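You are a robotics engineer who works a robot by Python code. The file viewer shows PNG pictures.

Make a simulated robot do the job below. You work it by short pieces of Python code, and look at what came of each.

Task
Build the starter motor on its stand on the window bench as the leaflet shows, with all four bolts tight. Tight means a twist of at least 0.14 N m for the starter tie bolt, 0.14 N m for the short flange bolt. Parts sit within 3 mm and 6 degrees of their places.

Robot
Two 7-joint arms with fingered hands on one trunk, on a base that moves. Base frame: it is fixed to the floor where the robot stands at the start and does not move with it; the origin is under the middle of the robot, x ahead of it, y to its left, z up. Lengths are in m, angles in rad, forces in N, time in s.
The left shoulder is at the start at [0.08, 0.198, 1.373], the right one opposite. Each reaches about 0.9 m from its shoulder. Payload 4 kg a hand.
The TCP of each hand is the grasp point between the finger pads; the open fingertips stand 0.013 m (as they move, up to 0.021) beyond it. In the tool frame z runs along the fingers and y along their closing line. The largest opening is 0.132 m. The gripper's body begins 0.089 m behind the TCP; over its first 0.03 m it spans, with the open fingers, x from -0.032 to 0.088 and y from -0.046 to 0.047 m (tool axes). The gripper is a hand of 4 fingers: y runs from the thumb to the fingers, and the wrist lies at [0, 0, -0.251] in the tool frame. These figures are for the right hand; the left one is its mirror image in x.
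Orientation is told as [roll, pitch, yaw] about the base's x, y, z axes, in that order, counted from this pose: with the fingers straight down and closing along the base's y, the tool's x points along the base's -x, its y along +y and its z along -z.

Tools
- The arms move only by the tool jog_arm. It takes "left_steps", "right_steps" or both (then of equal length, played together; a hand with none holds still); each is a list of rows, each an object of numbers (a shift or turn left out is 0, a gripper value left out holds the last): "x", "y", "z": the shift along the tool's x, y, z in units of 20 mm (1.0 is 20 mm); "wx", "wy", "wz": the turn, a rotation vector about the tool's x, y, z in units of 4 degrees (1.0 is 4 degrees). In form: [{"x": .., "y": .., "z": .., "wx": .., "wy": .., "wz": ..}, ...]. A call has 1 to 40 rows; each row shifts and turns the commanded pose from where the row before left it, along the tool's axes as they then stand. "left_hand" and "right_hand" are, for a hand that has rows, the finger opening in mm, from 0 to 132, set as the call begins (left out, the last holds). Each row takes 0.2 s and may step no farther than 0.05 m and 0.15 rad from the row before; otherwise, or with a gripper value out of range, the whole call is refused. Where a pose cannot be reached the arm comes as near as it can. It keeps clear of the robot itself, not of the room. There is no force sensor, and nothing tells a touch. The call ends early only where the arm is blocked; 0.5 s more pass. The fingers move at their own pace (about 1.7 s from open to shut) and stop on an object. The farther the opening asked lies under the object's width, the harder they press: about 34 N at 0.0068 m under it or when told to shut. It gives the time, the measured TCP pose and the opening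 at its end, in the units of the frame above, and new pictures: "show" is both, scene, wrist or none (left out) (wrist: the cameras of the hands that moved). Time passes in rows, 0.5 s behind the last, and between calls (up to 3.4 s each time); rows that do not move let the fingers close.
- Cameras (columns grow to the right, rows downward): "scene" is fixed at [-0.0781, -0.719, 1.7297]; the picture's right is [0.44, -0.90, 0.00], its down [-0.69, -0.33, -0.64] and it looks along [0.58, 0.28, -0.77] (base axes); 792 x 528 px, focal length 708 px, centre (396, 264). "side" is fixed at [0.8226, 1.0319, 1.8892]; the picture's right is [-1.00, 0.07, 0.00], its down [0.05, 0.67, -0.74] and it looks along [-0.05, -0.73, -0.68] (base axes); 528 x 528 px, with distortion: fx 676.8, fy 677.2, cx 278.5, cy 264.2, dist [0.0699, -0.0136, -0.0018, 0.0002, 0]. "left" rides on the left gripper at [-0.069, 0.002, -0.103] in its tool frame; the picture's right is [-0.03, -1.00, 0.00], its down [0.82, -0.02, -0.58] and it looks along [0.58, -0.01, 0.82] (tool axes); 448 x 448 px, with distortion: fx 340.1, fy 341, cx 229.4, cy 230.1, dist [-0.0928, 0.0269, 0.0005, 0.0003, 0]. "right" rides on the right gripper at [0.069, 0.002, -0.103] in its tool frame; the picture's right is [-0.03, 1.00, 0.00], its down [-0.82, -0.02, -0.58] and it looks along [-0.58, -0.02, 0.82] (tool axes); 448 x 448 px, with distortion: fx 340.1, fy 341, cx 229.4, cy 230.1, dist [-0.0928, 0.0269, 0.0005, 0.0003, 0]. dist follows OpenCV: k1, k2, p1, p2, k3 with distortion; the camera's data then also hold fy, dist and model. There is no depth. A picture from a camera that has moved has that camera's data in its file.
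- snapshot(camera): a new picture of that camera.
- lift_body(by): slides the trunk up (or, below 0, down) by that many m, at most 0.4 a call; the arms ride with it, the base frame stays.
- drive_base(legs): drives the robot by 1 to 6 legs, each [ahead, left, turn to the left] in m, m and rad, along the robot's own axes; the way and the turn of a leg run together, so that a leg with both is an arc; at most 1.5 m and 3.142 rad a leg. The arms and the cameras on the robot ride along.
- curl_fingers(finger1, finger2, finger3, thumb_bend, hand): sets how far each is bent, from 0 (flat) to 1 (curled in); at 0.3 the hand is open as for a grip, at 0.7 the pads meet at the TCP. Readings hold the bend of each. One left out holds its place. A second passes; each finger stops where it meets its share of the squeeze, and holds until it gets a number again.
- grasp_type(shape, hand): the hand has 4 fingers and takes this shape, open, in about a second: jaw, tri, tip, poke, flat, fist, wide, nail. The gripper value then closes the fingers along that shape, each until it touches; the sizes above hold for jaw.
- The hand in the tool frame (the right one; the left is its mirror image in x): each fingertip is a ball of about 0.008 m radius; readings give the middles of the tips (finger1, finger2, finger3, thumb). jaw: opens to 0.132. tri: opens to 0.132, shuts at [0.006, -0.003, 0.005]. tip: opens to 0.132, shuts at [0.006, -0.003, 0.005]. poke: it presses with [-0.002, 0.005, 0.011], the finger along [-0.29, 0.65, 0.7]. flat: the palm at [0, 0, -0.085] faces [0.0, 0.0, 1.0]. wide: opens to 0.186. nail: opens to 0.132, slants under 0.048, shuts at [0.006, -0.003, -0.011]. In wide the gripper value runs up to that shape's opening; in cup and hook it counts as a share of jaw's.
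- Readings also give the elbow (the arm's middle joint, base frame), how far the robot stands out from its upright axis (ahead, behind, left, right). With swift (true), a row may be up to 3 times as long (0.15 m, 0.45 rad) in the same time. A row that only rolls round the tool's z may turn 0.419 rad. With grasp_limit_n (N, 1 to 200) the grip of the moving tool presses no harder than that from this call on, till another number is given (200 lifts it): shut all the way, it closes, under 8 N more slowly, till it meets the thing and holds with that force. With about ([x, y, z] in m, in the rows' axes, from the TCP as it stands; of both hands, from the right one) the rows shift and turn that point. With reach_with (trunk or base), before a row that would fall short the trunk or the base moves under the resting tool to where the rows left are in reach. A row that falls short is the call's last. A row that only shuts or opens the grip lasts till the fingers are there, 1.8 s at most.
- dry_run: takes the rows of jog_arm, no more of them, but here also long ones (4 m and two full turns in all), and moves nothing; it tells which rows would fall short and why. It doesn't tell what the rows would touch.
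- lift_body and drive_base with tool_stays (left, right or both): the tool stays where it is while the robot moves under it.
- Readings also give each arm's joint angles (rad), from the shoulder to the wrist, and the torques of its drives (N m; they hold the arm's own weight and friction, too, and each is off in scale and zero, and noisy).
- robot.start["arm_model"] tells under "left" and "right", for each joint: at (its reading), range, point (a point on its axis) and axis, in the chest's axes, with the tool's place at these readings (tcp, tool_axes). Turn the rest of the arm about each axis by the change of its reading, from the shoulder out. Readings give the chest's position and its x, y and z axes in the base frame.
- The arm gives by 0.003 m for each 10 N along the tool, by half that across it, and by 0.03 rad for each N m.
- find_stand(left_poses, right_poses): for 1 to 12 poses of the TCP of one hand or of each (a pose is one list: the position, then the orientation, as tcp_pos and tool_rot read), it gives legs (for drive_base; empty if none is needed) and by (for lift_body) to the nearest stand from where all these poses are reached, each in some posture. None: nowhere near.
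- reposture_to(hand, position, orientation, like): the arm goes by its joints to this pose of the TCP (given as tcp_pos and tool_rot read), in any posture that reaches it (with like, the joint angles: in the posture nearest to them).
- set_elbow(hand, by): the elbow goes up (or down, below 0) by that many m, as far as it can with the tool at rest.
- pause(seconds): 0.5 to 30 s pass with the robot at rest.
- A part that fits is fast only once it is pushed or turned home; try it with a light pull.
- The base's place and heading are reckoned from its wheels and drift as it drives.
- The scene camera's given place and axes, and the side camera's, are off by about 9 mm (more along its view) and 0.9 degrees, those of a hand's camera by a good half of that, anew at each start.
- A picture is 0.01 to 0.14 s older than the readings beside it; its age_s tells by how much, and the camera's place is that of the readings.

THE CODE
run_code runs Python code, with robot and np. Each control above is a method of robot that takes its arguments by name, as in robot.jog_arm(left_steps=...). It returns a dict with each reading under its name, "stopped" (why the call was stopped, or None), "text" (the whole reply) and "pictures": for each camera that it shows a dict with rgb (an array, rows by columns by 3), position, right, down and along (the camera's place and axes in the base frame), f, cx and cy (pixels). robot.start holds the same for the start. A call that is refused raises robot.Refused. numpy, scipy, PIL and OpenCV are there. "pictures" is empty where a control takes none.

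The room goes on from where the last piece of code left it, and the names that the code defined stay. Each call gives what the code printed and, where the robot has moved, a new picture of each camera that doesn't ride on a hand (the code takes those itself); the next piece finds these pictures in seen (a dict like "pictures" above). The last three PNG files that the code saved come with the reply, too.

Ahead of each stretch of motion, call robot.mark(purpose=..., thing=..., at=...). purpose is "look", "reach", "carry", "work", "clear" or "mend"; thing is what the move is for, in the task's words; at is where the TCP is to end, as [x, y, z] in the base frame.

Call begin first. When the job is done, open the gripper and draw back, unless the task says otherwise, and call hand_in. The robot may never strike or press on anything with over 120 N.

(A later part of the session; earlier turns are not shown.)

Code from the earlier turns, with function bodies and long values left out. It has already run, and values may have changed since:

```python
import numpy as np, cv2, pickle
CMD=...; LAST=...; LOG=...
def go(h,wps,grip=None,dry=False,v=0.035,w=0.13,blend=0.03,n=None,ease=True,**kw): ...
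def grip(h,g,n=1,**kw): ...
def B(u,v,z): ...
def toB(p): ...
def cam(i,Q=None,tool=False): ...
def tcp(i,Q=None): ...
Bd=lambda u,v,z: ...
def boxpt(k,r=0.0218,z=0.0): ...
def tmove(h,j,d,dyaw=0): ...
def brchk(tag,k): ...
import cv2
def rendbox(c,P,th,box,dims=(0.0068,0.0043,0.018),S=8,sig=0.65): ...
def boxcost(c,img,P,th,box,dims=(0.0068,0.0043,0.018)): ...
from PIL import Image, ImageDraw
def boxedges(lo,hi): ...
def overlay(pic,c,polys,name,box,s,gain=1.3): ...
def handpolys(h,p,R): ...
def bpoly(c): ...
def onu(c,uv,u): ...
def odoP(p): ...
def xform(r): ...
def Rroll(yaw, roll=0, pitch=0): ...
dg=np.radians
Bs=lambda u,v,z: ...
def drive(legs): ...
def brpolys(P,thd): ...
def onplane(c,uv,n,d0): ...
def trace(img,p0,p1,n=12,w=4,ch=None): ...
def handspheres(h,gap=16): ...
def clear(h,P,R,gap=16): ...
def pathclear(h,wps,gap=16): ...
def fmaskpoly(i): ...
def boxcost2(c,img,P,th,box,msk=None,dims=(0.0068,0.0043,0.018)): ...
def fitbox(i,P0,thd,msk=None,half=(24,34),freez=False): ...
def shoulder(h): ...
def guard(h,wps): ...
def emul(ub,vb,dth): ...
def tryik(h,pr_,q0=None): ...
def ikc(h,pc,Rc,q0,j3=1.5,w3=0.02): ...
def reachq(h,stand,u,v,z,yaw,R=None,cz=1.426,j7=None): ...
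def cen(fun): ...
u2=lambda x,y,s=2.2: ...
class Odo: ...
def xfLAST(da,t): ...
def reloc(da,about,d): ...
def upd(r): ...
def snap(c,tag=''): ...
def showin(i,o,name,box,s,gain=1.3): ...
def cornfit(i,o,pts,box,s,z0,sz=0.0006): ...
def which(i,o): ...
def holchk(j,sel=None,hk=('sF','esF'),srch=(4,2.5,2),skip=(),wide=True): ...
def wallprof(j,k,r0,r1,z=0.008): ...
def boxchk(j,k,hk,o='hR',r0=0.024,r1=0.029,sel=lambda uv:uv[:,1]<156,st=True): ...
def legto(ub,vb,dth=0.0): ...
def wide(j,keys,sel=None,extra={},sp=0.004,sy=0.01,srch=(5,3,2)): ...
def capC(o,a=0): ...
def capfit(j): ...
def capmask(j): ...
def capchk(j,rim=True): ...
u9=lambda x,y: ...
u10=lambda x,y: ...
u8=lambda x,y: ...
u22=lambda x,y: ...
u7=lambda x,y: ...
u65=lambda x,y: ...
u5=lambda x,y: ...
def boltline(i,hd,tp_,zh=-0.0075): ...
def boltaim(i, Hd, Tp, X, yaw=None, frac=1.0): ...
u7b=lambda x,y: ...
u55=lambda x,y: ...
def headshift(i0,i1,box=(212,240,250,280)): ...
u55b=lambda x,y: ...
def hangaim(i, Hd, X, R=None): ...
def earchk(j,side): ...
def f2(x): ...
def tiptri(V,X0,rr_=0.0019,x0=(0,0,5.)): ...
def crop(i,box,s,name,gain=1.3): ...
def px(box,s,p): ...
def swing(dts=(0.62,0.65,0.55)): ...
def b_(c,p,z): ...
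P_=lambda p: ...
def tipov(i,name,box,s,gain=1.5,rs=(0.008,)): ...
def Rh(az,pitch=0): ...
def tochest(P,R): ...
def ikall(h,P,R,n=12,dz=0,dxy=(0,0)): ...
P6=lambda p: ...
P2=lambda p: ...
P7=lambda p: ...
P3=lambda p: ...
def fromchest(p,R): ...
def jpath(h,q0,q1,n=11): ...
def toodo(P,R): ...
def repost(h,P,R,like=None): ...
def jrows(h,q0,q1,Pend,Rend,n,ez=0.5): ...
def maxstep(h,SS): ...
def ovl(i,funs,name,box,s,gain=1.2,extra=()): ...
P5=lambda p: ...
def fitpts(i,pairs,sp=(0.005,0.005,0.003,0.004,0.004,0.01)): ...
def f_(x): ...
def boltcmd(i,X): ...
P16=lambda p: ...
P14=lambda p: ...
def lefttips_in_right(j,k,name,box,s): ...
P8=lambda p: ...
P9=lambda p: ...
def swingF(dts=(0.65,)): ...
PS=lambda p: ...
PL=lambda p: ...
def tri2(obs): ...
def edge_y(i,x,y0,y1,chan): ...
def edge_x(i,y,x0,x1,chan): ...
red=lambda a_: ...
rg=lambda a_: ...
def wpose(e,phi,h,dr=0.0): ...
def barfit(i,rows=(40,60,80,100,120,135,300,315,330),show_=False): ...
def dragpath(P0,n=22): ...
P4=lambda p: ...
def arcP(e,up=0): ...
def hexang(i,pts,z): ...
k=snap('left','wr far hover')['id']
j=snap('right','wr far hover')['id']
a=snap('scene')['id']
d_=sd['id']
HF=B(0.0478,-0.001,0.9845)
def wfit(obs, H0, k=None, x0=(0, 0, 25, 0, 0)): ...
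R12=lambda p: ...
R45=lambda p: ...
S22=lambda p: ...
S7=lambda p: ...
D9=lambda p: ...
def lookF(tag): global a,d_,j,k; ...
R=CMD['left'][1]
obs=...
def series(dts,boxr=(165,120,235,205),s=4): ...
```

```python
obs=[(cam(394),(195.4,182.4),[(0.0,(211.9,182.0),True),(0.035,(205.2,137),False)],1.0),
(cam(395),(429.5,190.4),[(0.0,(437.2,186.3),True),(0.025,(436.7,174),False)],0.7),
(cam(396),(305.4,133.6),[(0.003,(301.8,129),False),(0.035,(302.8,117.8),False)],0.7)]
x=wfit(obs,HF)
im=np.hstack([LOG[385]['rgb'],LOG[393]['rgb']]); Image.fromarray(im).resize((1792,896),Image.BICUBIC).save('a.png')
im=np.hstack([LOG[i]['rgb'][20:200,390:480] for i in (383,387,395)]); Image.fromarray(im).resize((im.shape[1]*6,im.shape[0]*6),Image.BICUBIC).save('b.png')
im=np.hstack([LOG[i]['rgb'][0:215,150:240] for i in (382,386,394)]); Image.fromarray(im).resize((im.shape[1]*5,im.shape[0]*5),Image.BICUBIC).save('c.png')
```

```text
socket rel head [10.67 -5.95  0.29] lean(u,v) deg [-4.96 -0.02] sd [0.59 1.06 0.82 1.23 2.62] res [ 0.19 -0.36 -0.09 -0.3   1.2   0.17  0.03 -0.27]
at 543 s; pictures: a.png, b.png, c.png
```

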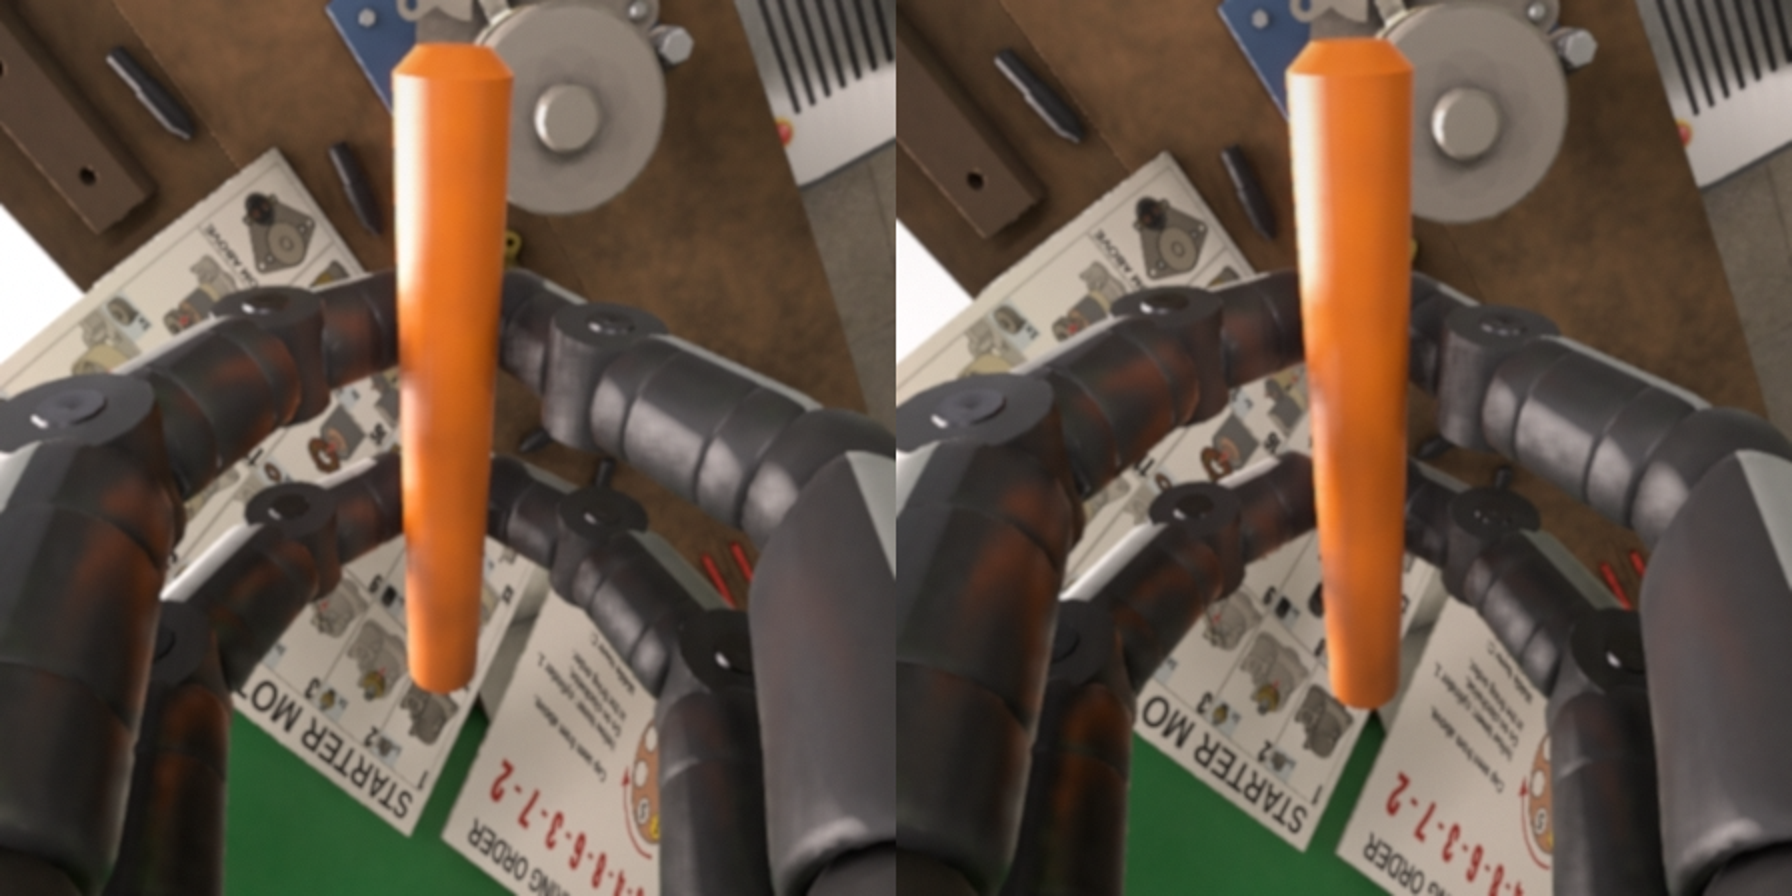

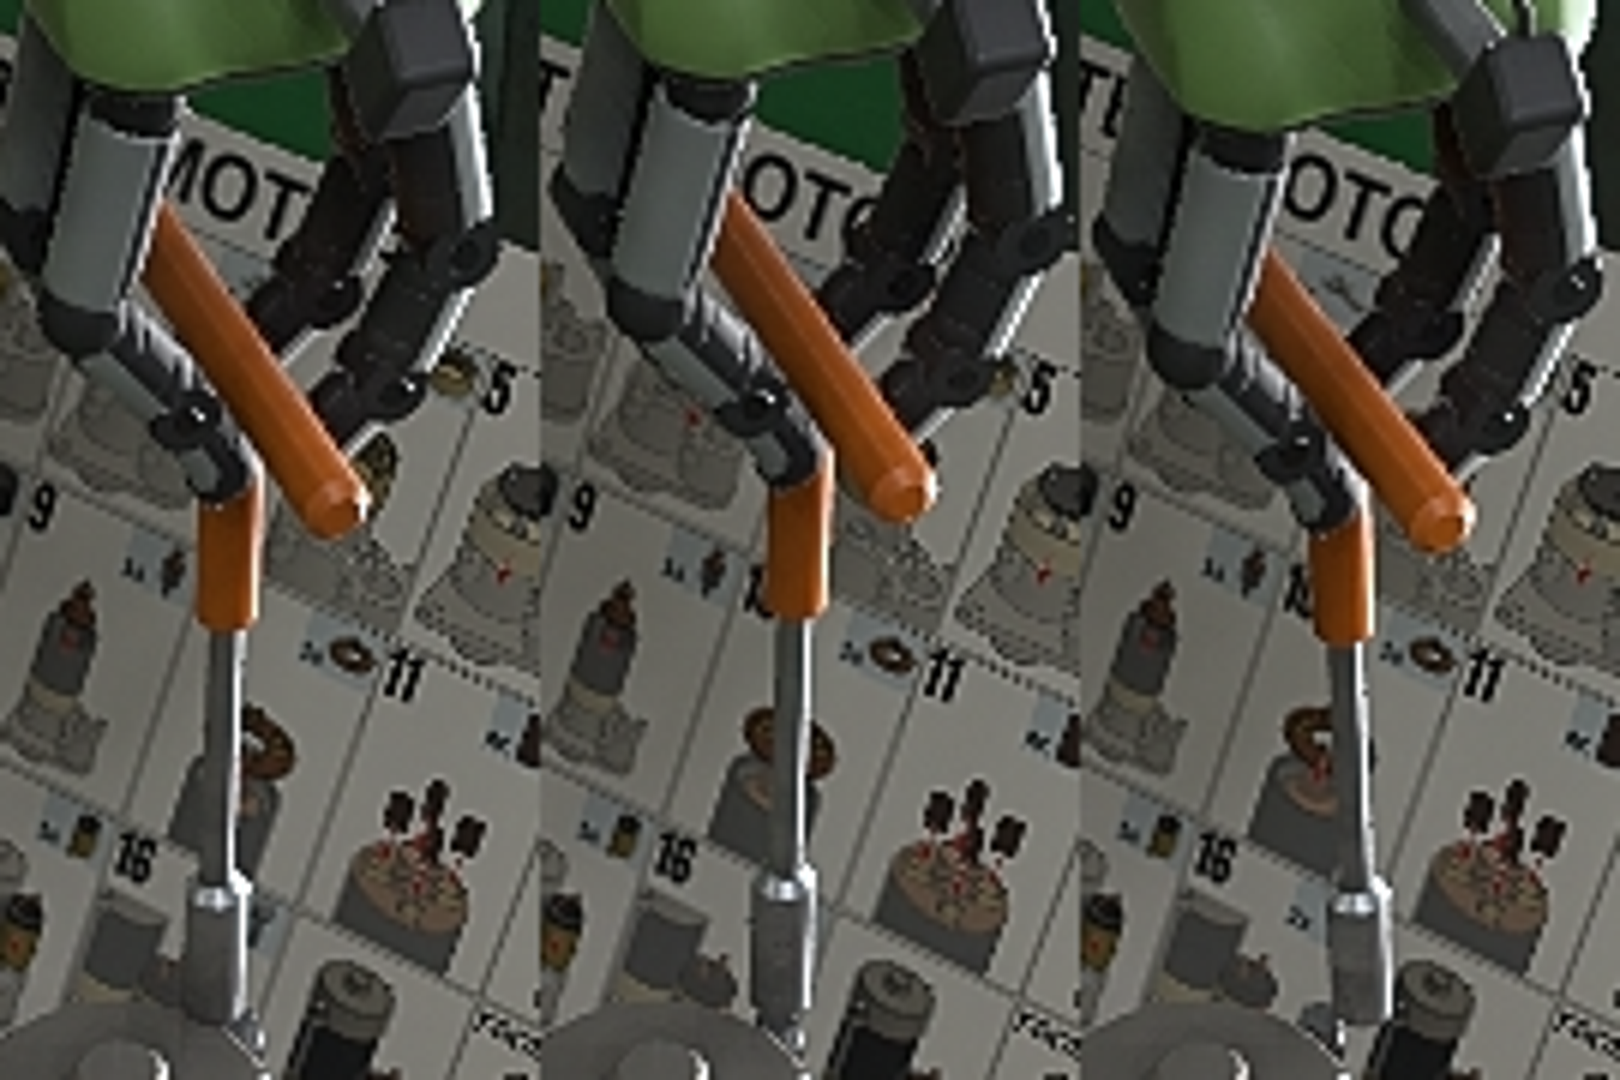

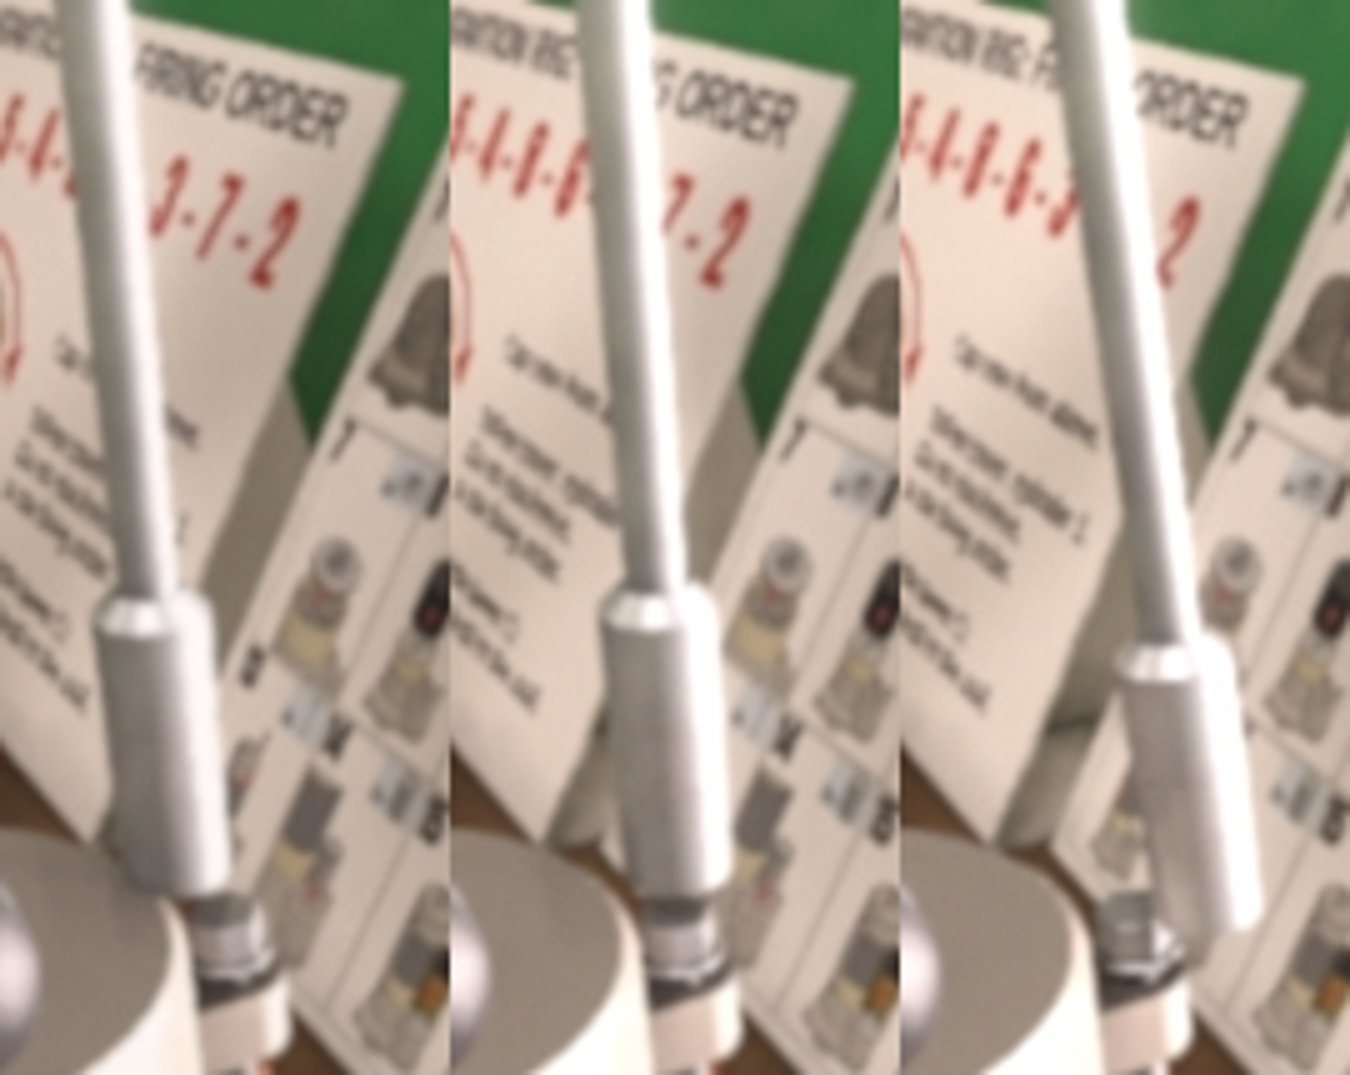

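```python
robot.mark(purpose='mend',thing='socket wrench over the far tie bolt',at=list(B(0.048,-0.0012,1.171)))
r=go('left',[(B(0.048,-0.0012,1.1712),R)],v=0.003)
series([0,0.5,0.55,0.6,0.5])
print(toB(LAST['left_tcp_pos']))
```

```text
left pos [ 0.6468 -0.4216  1.1731] rpy [ 0.006  0.001 -2.357] | meas-cmd mm [-0.9  1.   1.9] mrad [-3.5 -4.9  2.1] w 0.0047 t 544.2
[(402, 544.2), (403, 544.7), (404, 545.3), (405, 545.9), (406, 546.4)]
[ 0.047  -0.0005  1.1731]
at 546 s; pictures: scene, side, a.png
```

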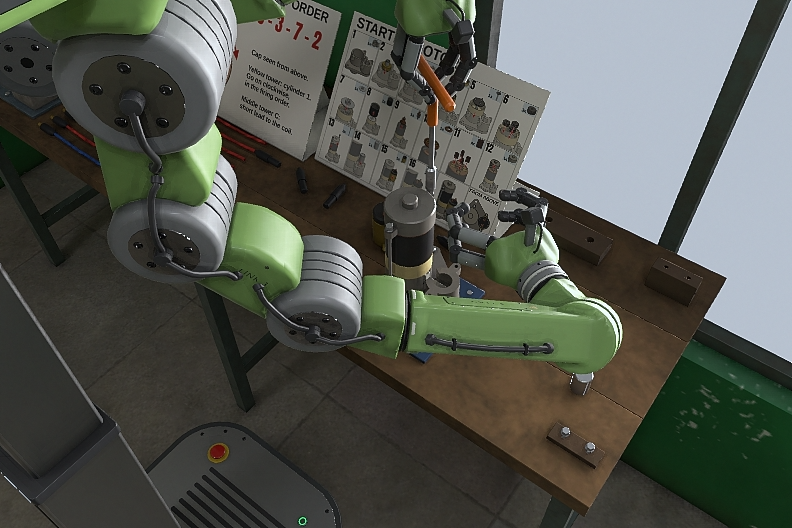

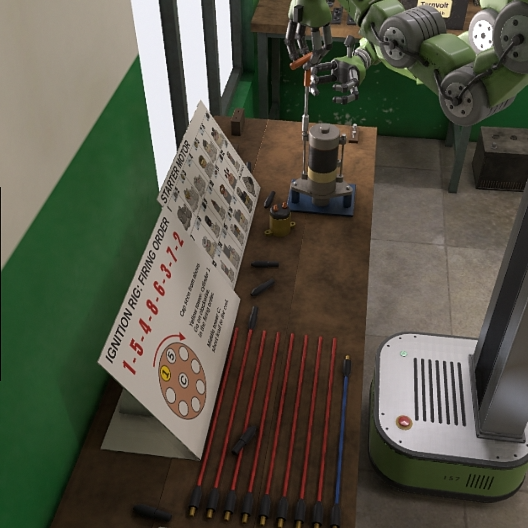

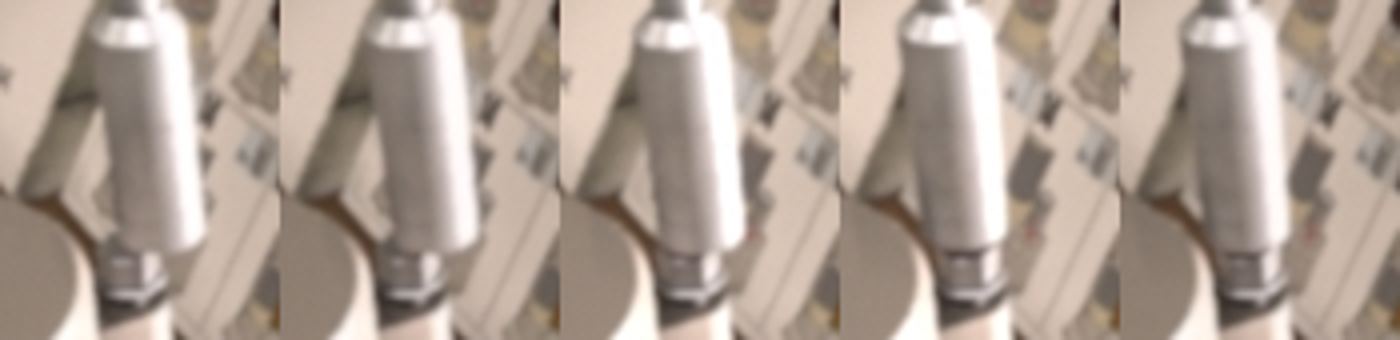

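```python
series([0,0.8,0.7,0.9,0.6,0.75])
```

```text
[(407, 546.4), (408, 547.2), (409, 547.9), (410, 548.8), (411, 549.4), (412, 550.2)]
at 550 s; pictures: scene, side, a.png
```

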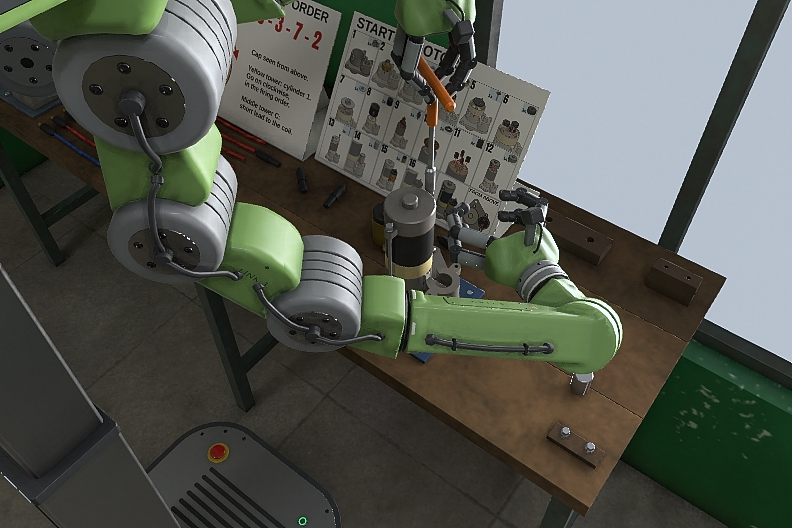

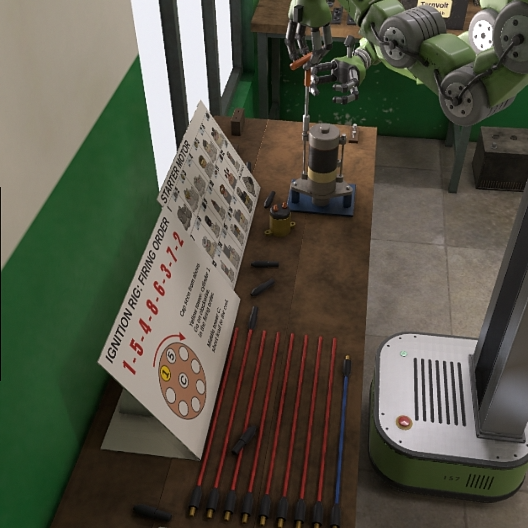

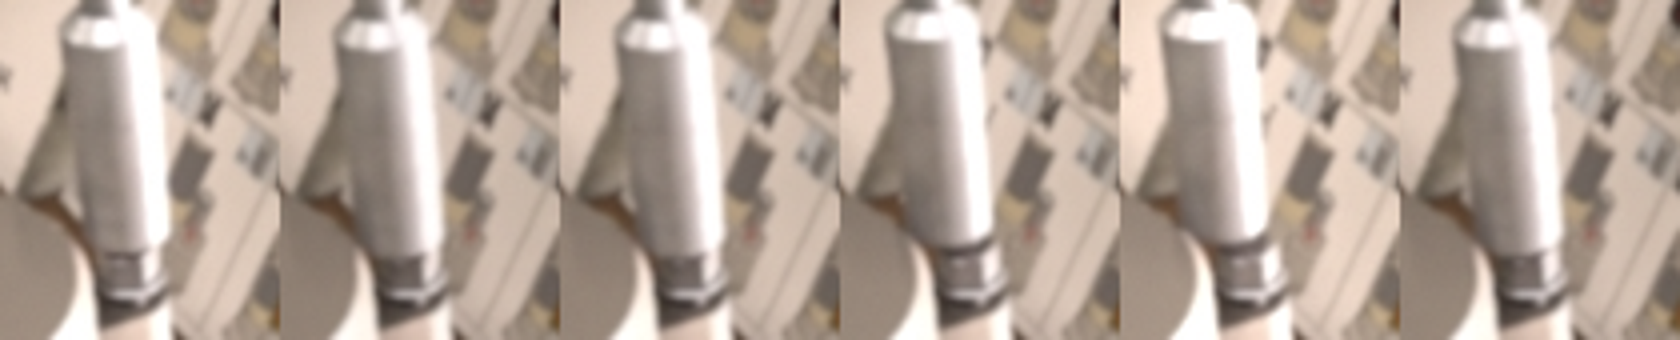

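```python
def gray(i): 
    g=LOG[i]['rgb'].astype(np.float32).mean(2); return g
def match(i,ref,box,srch=14):
    T=gray(ref)[box[1]:box[3],box[0]:box[2]]; I=gray(i)[box[1]-srch:box[3]+srch,box[0]-srch:box[2]+srch]
    T=cv2.resize(T,None,fx=4,fy=4,interpolation=cv2.INTER_CUBIC); I=cv2.resize(I,None,fx=4,fy=4,interpolation=cv2.INTER_CUBIC)
    m=cv2.matchTemplate(I,T,cv2.TM_CCOEFF_NORMED); y,x=np.unravel_index(np.argmax(m),m.shape); return x/4-srch,y/4-srch,round(float(m.max()),2)
for i in [386]+list(range(402,413)): print(i,match(i,407,(182,121,204,140)))
out=[]
for dt in (2.0,0.5,0.6,0.7,0.8,0.5,0.9):
    upd(robot.pause(seconds=dt)); p=snap('right'); print(p['id'],LAST['t'],match(p['id'],407,(182,121,204,140)),np.round(LAST['left_bend'],3) if not isinstance(LAST['left_bend'],dict) else LAST['left_bend'])
```

```text
386 (np.float64(-0.25), np.float64(-5.5), 0.98)
402 (np.float64(7.5), np.float64(0.25), 0.97)
403 (np.float64(6.25), np.float64(0.25), 0.97)
404 (np.float64(3.25), np.float64(0.5), 0.99)
405 (np.float64(-0.5), np.float64(-0.5), 1.0)
406 (np.float64(0.0), np.float64(0.0), 0.99)
407 (np.float64(0.0), np.float64(0.0), 1.0)
408 (np.float64(-1.5), np.float64(0.75), 0.99)
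409 (np.float64(-1.25), np.float64(0.75), 0.99)
410 (np.float64(-4.0), np.float64(-1.25), 0.98)
411 (np.float64(-5.5), np.float64(-1.5), 0.98)
412 (np.float64(-1.75), np.float64(0.5), 0.99)
413 552.2 (np.float64(-1.75), np.float64(0.25), 0.99) [0.69 0.69 0.69 0.68]
414 552.7 (np.float64(-1.75), np.float64(0.5), 0.99) [0.69 0.69 0.69 0.68]
415 553.3 (np.float64(-2.0), np.float64(0.5), 0.99) [0.69 0.69 0.69 0.69]
416 554.0 (np.float64(-2.0), np.float64(0.25), 0.99) [0.69 0.69 0.69 0.69]
417 554.9 (np.float64(-1.0), np.float64(1.5), 0.99) [0.69 0.68 0.69 0.69]
418 555.5 (np.float64(-1.0), np.float64(1.5), 0.99) [0.69 0.68 0.69 0.69]
419 556.4 (np.float64(3.25), np.float64(1.0), 0.99) [0.69 0.69 0.69 0.69]
at 556 s; pictures: scene, side
```

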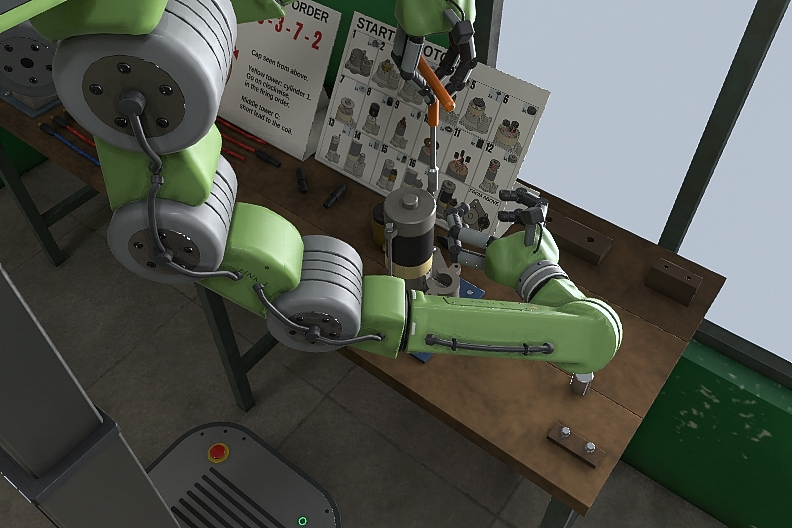

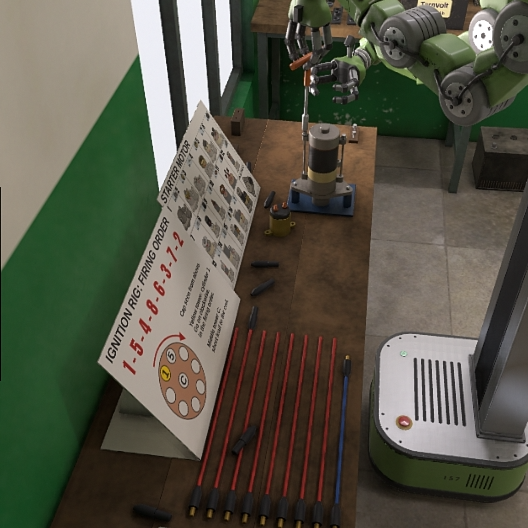

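```python
robot.mark(purpose='mend',thing='steady the cradle under the wrench bar',at=list(CMD['left'][0]))
grip('left',0,grasp_limit_n=7)
for dt in (0.5,1.0,1.2,0.9,1.5):
    upd(robot.pause(seconds=dt)); p=snap('right'); print(p['id'],LAST['t'],match(p['id'],407,(182,121,204,140)),np.round(LAST['left_bend'],3),LAST['left_grip_width'])
lookF('w4')
im=np.hstack([LOG[385]['rgb'],LOG[k]['rgb']]); Image.fromarray(im).resize((1792,896),Image.BICUBIC).save('c.png')
print(LAST['left_fingertips'])
```

```text
left pos [ 0.6469 -0.4218  1.1731] rpy [ 0.006  0.001 -2.357] | meas-cmd mm [-0.8  0.8  1.9] mrad [-3.5 -4.9  2.1] w 0.0024 t 557.4
tips [[-18.0, 5.4, 2.9], [18.3, 3.0, 2.4], [18.5, -3.5, 3.1], [-17.6, -5.7, 4.1]] [0.72, 0.73, 0.73, 0.7]
420 558.0 (np.float64(-1.25), np.float64(-14.0), 0.87) [0.71 0.72 0.73 0.7 ] 0.0007
421 559.0 (np.float64(-1.75), np.float64(-14.0), 0.93) [0.71 0.72 0.73 0.7 ] 0.0006
422 560.1 (np.float64(-1.5), np.float64(-14.0), 0.93) [0.71 0.72 0.73 0.7 ] 0.0006
423 561.0 (np.float64(-1.5), np.float64(-14.0), 0.93) [0.71 0.72 0.73 0.7 ] 0.0006
424 562.5 (np.float64(-1.5), np.float64(-14.0), 0.93) [0.71 0.72 0.73 0.7 ] 0.0006
425 426 427 428 [ 0.0486 -0.0004  1.1731] [ 0.048  -0.0012  1.1712]
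[[-0.0183, 0.0043, 0.0037], [0.0177, 0.0033, 0.0027], [0.0182, -0.0014, 0.0033], [-0.0176, -0.0057, 0.0041]]
at 563 s; pictures: scene, side, a.png, b.png, c.png
```

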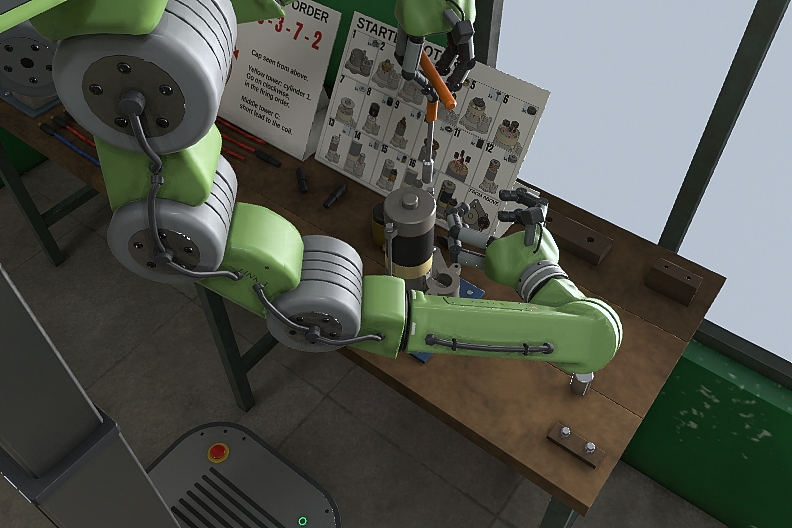

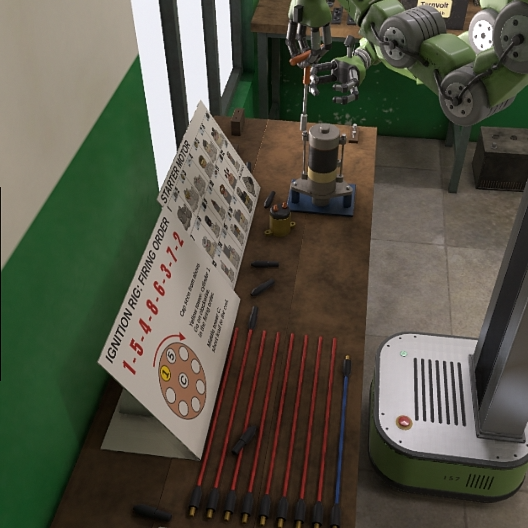

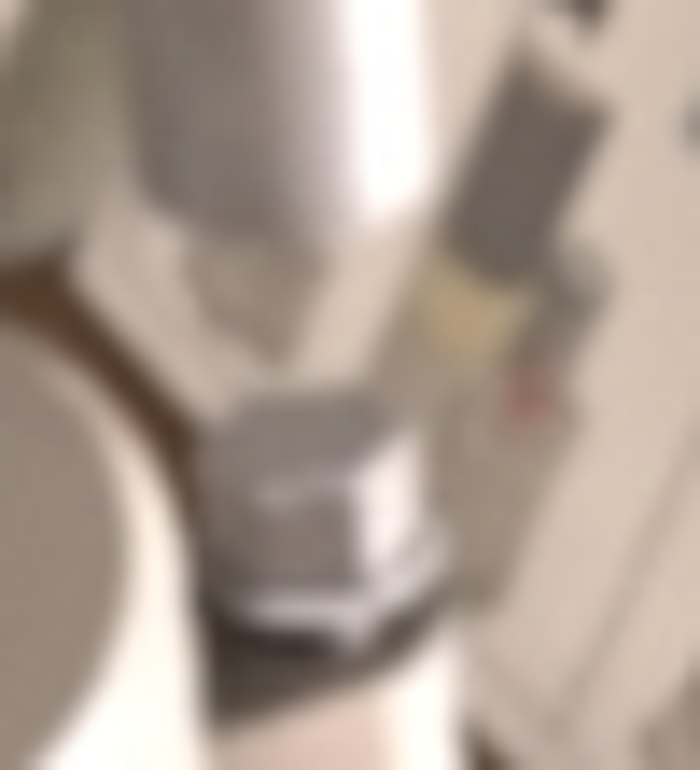

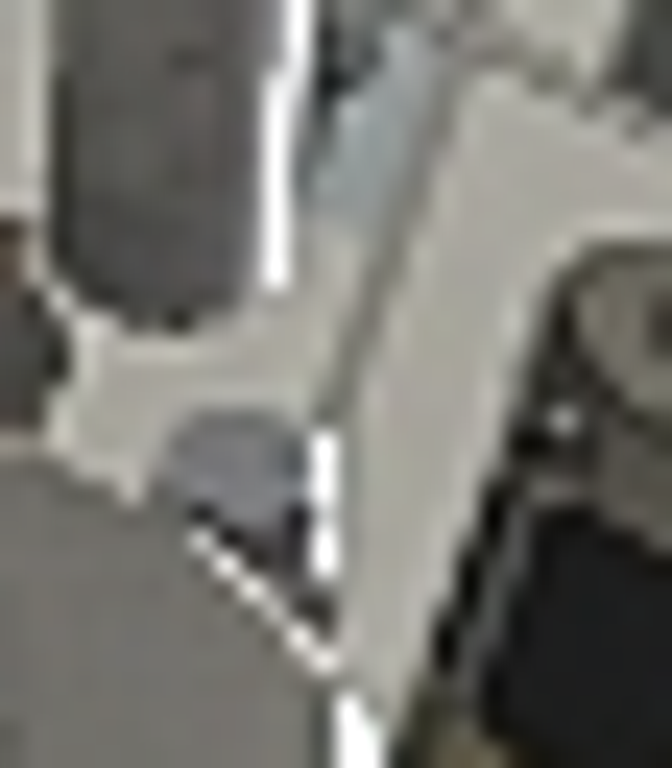

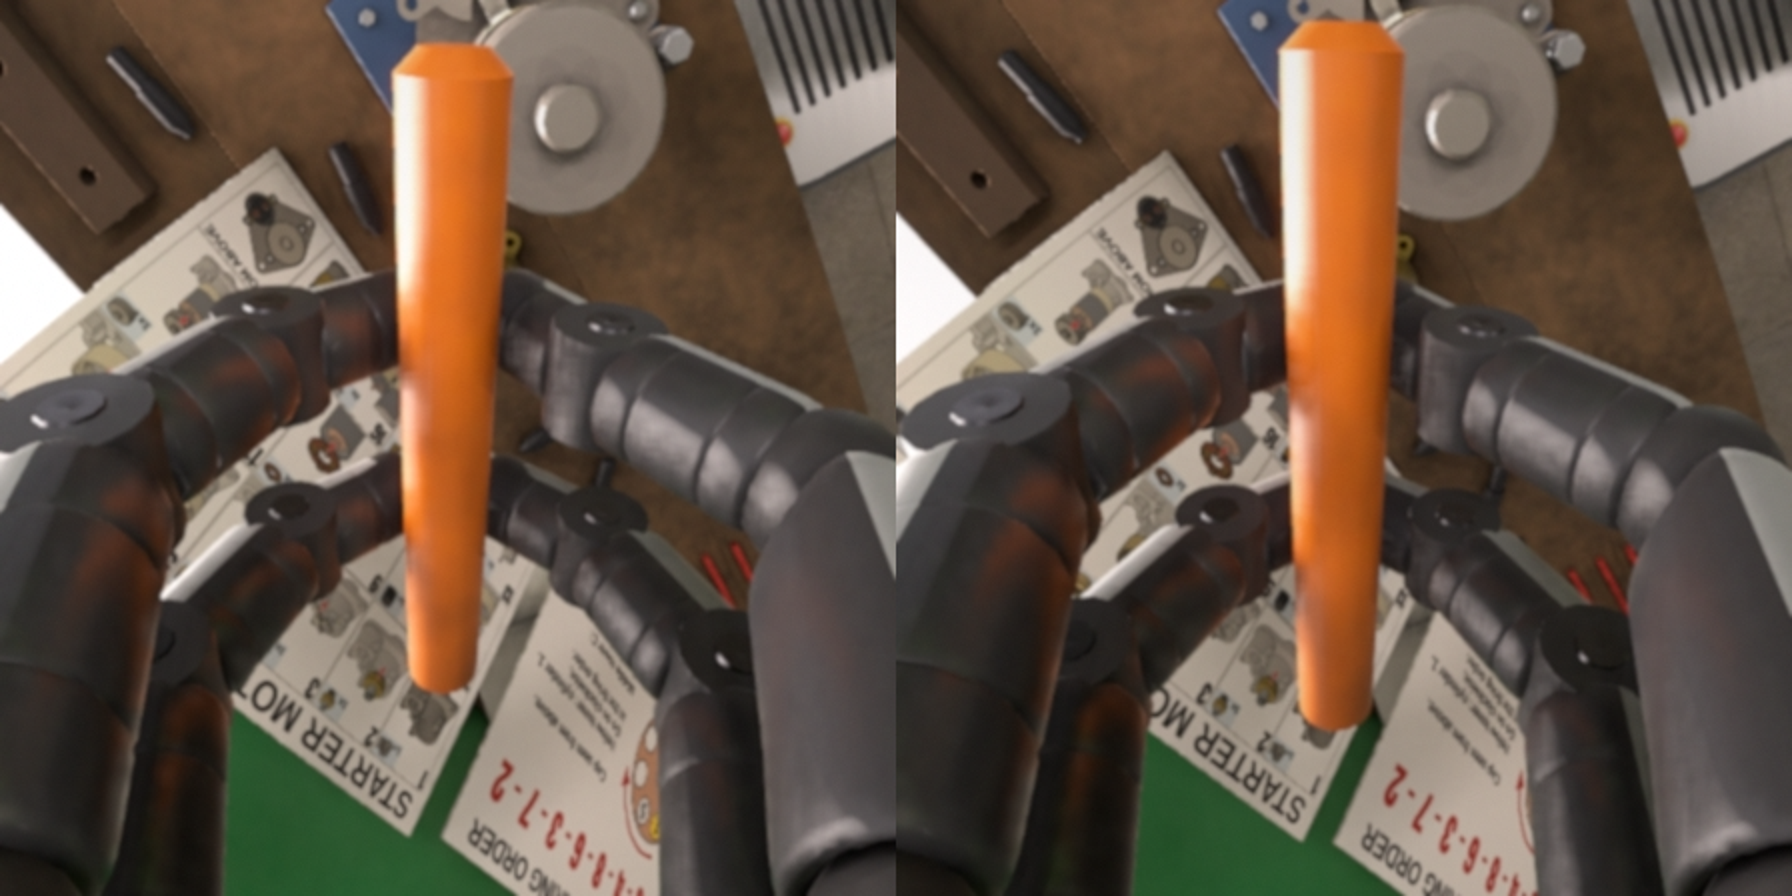

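```python
def grid(i,box,s,name,gain=1.2,step=5):
    from PIL import ImageDraw
    im=np.clip(LOG[i]['rgb'][box[1]:box[3],box[0]:box[2]]*float(gain),0,255).astype(np.uint8)
    I=Image.fromarray(im).resize((int(im.shape[1]*s),int(im.shape[0]*s)),Image.BICUBIC); D=ImageDraw.Draw(I)
    for x in range((box[0]//step+1)*step,box[2],step):
        D.line([((x-box[0])*s,0),((x-box[0])*s,8)],fill=(255,0,0)); D.text(((x-box[0])*s+2,8),str(x),fill=(255,0,0))
    for y in range((box[1]//step+1)*step,box[3],step):
        D.line([(0,(y-box[1])*s),(8,(y-box[1])*s)],fill=(255,0,0)); D.text((10,(y-box[1])*s-5),str(y),fill=(255,0,0))
    I.save(name)
crop(j,(150,0,215,200),5,'a.png',1.0); crop(a,(410,90,445,200),10,'b.png',1.4); crop(d_,(285,30,330,145),9,'c.png',1.4)
```

```text
at 563 s; pictures: a.png, b.png, c.png
```

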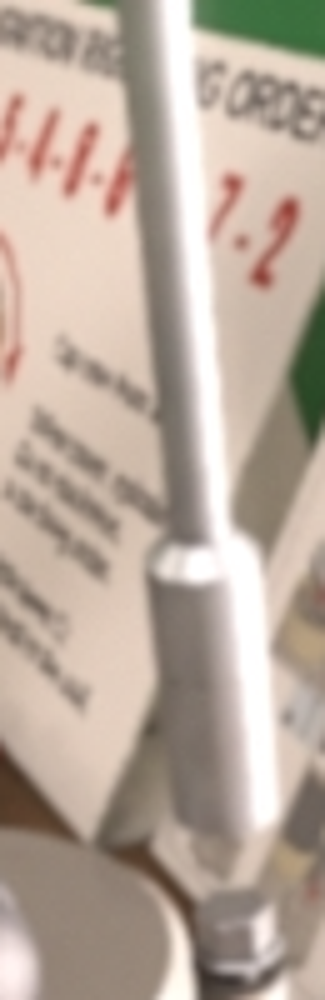

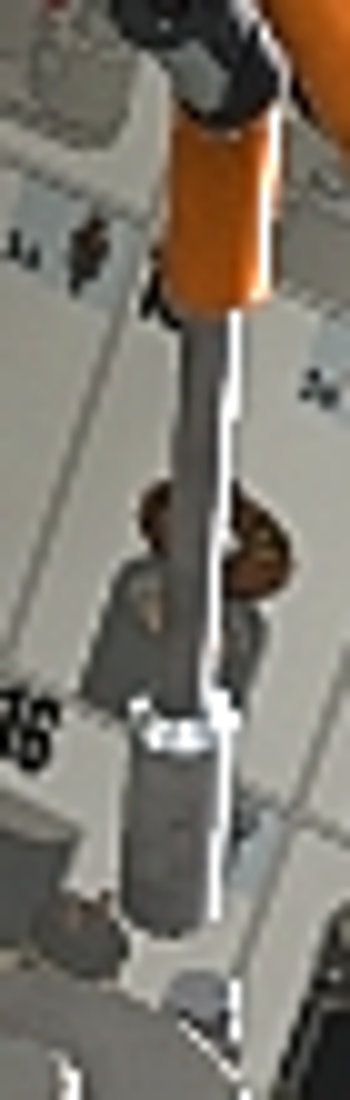

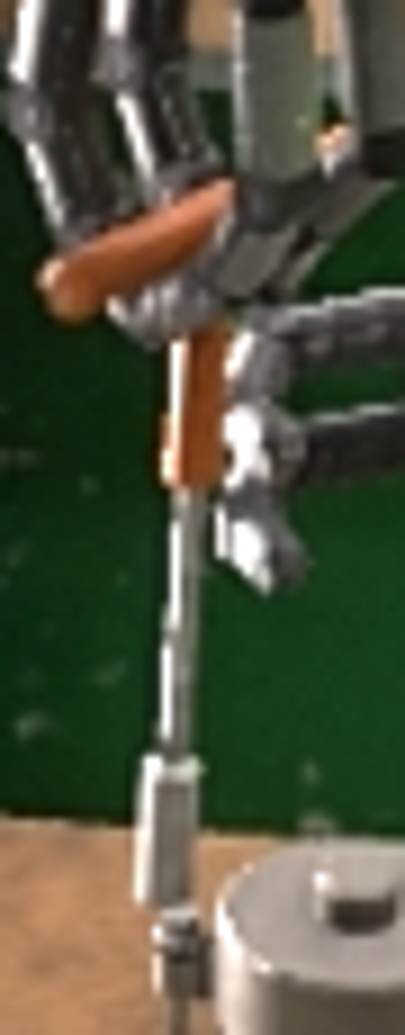

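```python
obs=[(cam(j),(197.1,181.4),[(0.0,(194.5,161.7),True),(0.035,(191.4,118),False),(0.11,(181.3,5),False)],1.0),
(cam(a),(430.2,189.9),[(0.0,(427.0,179.7),True),(0.025,(427.65,168),False),(0.13,(432.05,116),False)],0.7),
(cam(d_),(304.9,133.6),[(0.003,(303.05,129),False),(0.035,(303.7,117.8),False),(0.13,(306.4,81),False)],0.7)]
HF=B(0.049,-0.0008,0.9845)
x=wfit(obs,HF)
```

```text
socket rel head [ 3.96 10.03 10.5 ] lean(u,v) deg [-1.5  -3.67] sd [0.39 0.78 0.55 0.29 0.54] res [ 0.44 -0.23  0.33 -0.08 -0.32  0.67  0.02 -0.01 -0.1  -0.15  0.07]
at 563 s; pictures: none, as the robot has not moved
```

```python
from scipy.spatial.transform import Rotation as Rot
def wcorr(x,H0,dz,h='left',gain=1.0,off=(0,0)):
    # new commanded pose that stands the wrench upright with its socket dz mm over H0
    S=H0+Bd(*x[:3]); ax=Bd(np.tan(dg(x[3]*gain)),np.tan(dg(x[4]*gain)),1); ax/=np.linalg.norm(ax)
    w=np.cross(ax,[0,0,1]); Q=Rot.from_rotvec(w/max(np.linalg.norm(w),1e-9)*np.arcsin(np.linalg.norm(w))).as_matrix()
    P,R_=CMD[h]; return H0+Bd(off[0],off[1],dz)+Q@(P-S),Q@R_
P1,R1=wcorr(x,HF,9); print(toB(P1))
robot.mark(purpose='carry',thing='socket wrench upright over the far tie bolt',at=list(P1))
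r=go('left',[(P1,R1)],n=5)
def look3(tag):
    global k,j,a,d_
    k=snap('left',tag)['id']; j=snap('right',tag)['id']; a=snap('scene',tag)['id']; d_=snap('side',tag)['id']
    crop(j,(150,0,215,200),5,'a.png',1.0); crop(a,(410,90,445,200),10,'b.png',1.4); crop(d_,(285,30,330,145),9,'c.png',1.4)
    print(k,j,a,d_,toB(tcp(k)[0]),toB(CMD['left'][0]))
look3('w5')
```

```text
[0.0487 0.0001 1.1701]
left pos [ 0.6504 -0.4218  1.1711] rpy [ 0.017 -0.065 -2.357] | meas-cmd mm [ 1.8 -0.3  1. ] mrad [-0.4 -4.4  2.8] w 0.0006 t 564.0
429 430 431 432 [0.0515 0.0008 1.1715] [0.0487 0.0001 1.1701]
at 564 s; pictures: scene, side, a.png, b.png, c.png
```

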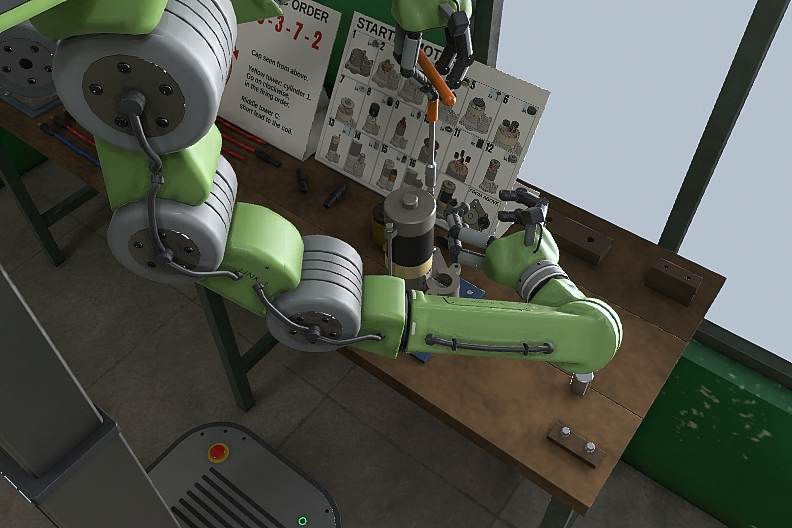

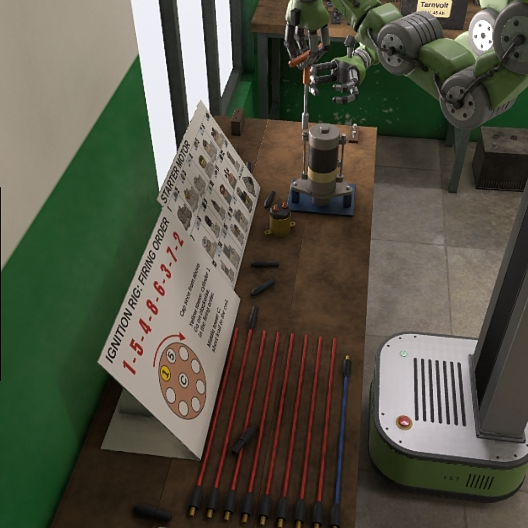

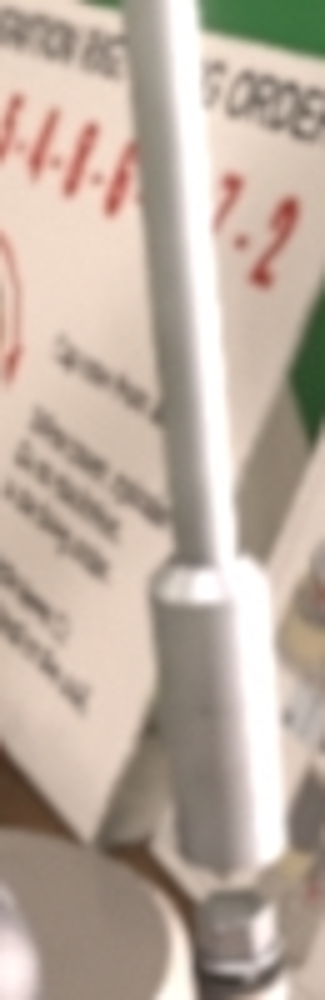

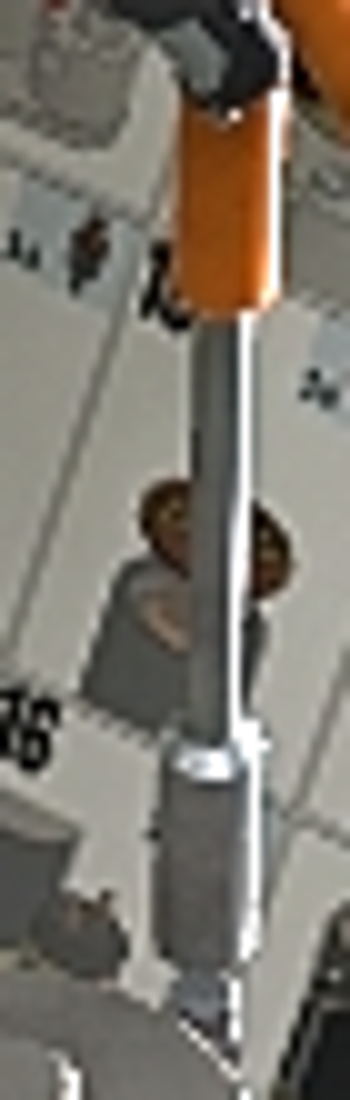

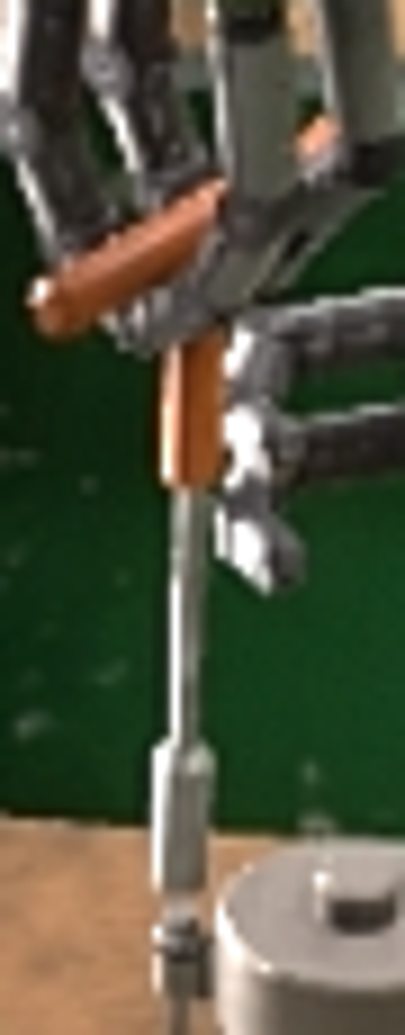

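```python
obs=[(cam(j),(197.1,181.4),[(0.0,(195.4,168.8),True),(0.035,(192.6,124),False),(0.11,(182.7,5),False)],1.0),
(cam(a),(430.2,189.9),[(0.0,(430.5,183.2),True),(0.025,(431.05,172),False),(0.13,(432.95,116),False)],0.7),
(cam(d_),(304.9,133.6),[(0.003,(304.95,128),False),(0.035,(305.3,116.7),False),(0.13,(306.1,81),False)],0.7)]
x=wfit(obs,HF)
j0=j
for dt in (0.5,0.8):
    upd(robot.pause(seconds=dt)); p=snap('right'); print(p['id'],LAST['t'],match(p['id'],j0,(182,112,204,132)),np.round(LAST['left_bend'],3))
```

```text
socket rel head [ 0.08  0.29 10.68] lean(u,v) deg [0.46 0.15] sd [0.38 0.76 0.55 0.29 0.55] res [ 0.47 -0.32  0.39 -0.1  -0.16  1.    0.19 -0.05 -0.05  0.02  0.02]
433 564.5 (np.float64(0.0), np.float64(0.5), 1.0) [0.72 0.72 0.73 0.7 ]
434 565.3 (np.float64(1.0), np.float64(0.5), 0.99) [0.72 0.72 0.73 0.7 ]
at 565 s; pictures: scene, side
```

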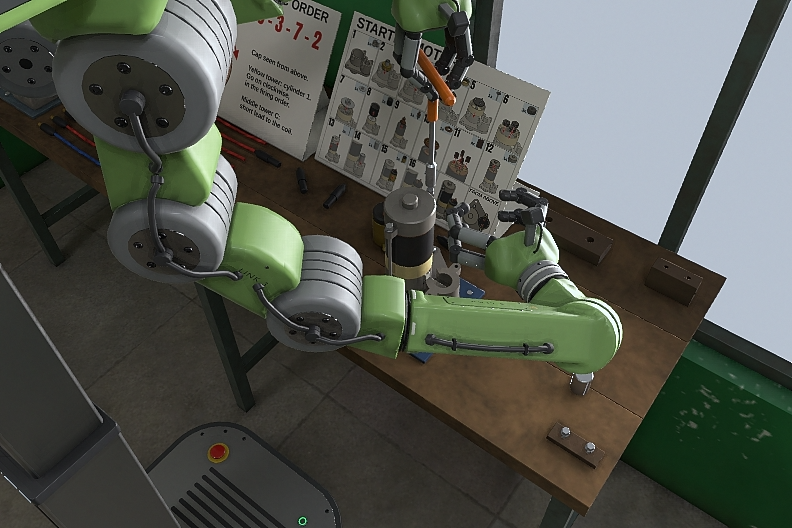

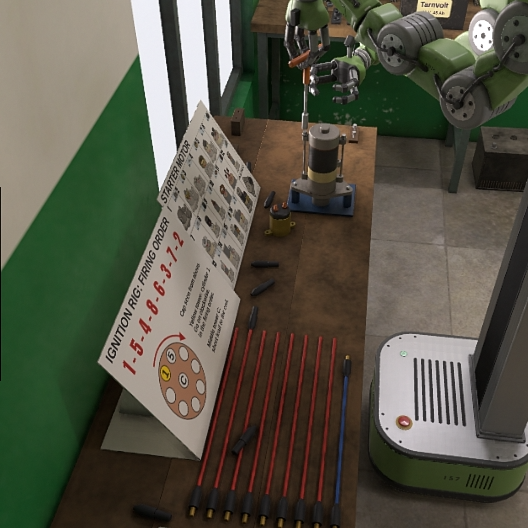

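```python
robot.mark(purpose='work',thing='seat the socket on the far tie bolt',at=list(CMD['left'][0]+Bd(0,0,-15)))
r=go('left',[(CMD['left'][0]+Bd(0.3,0,-8.5),CMD['left'][1])],n=3)
look3('w6'); print(match(j,j0,(182,112,204,132)))
```

```text
left pos [ 0.6473 -0.4217  1.1635] rpy [ 0.018 -0.069 -2.356] | meas-cmd mm [-1.6 -0.1  1.9] mrad [-3.9 -2.3  3.8] w 0.0006 t 566.2
435 436 437 438 [0.0493 0.0006 1.1634] [0.049  0.0001 1.1616]
(np.float64(0.75), np.float64(14.0), 0.98)
at 566 s; pictures: scene, side, a.png, b.png, c.png
```

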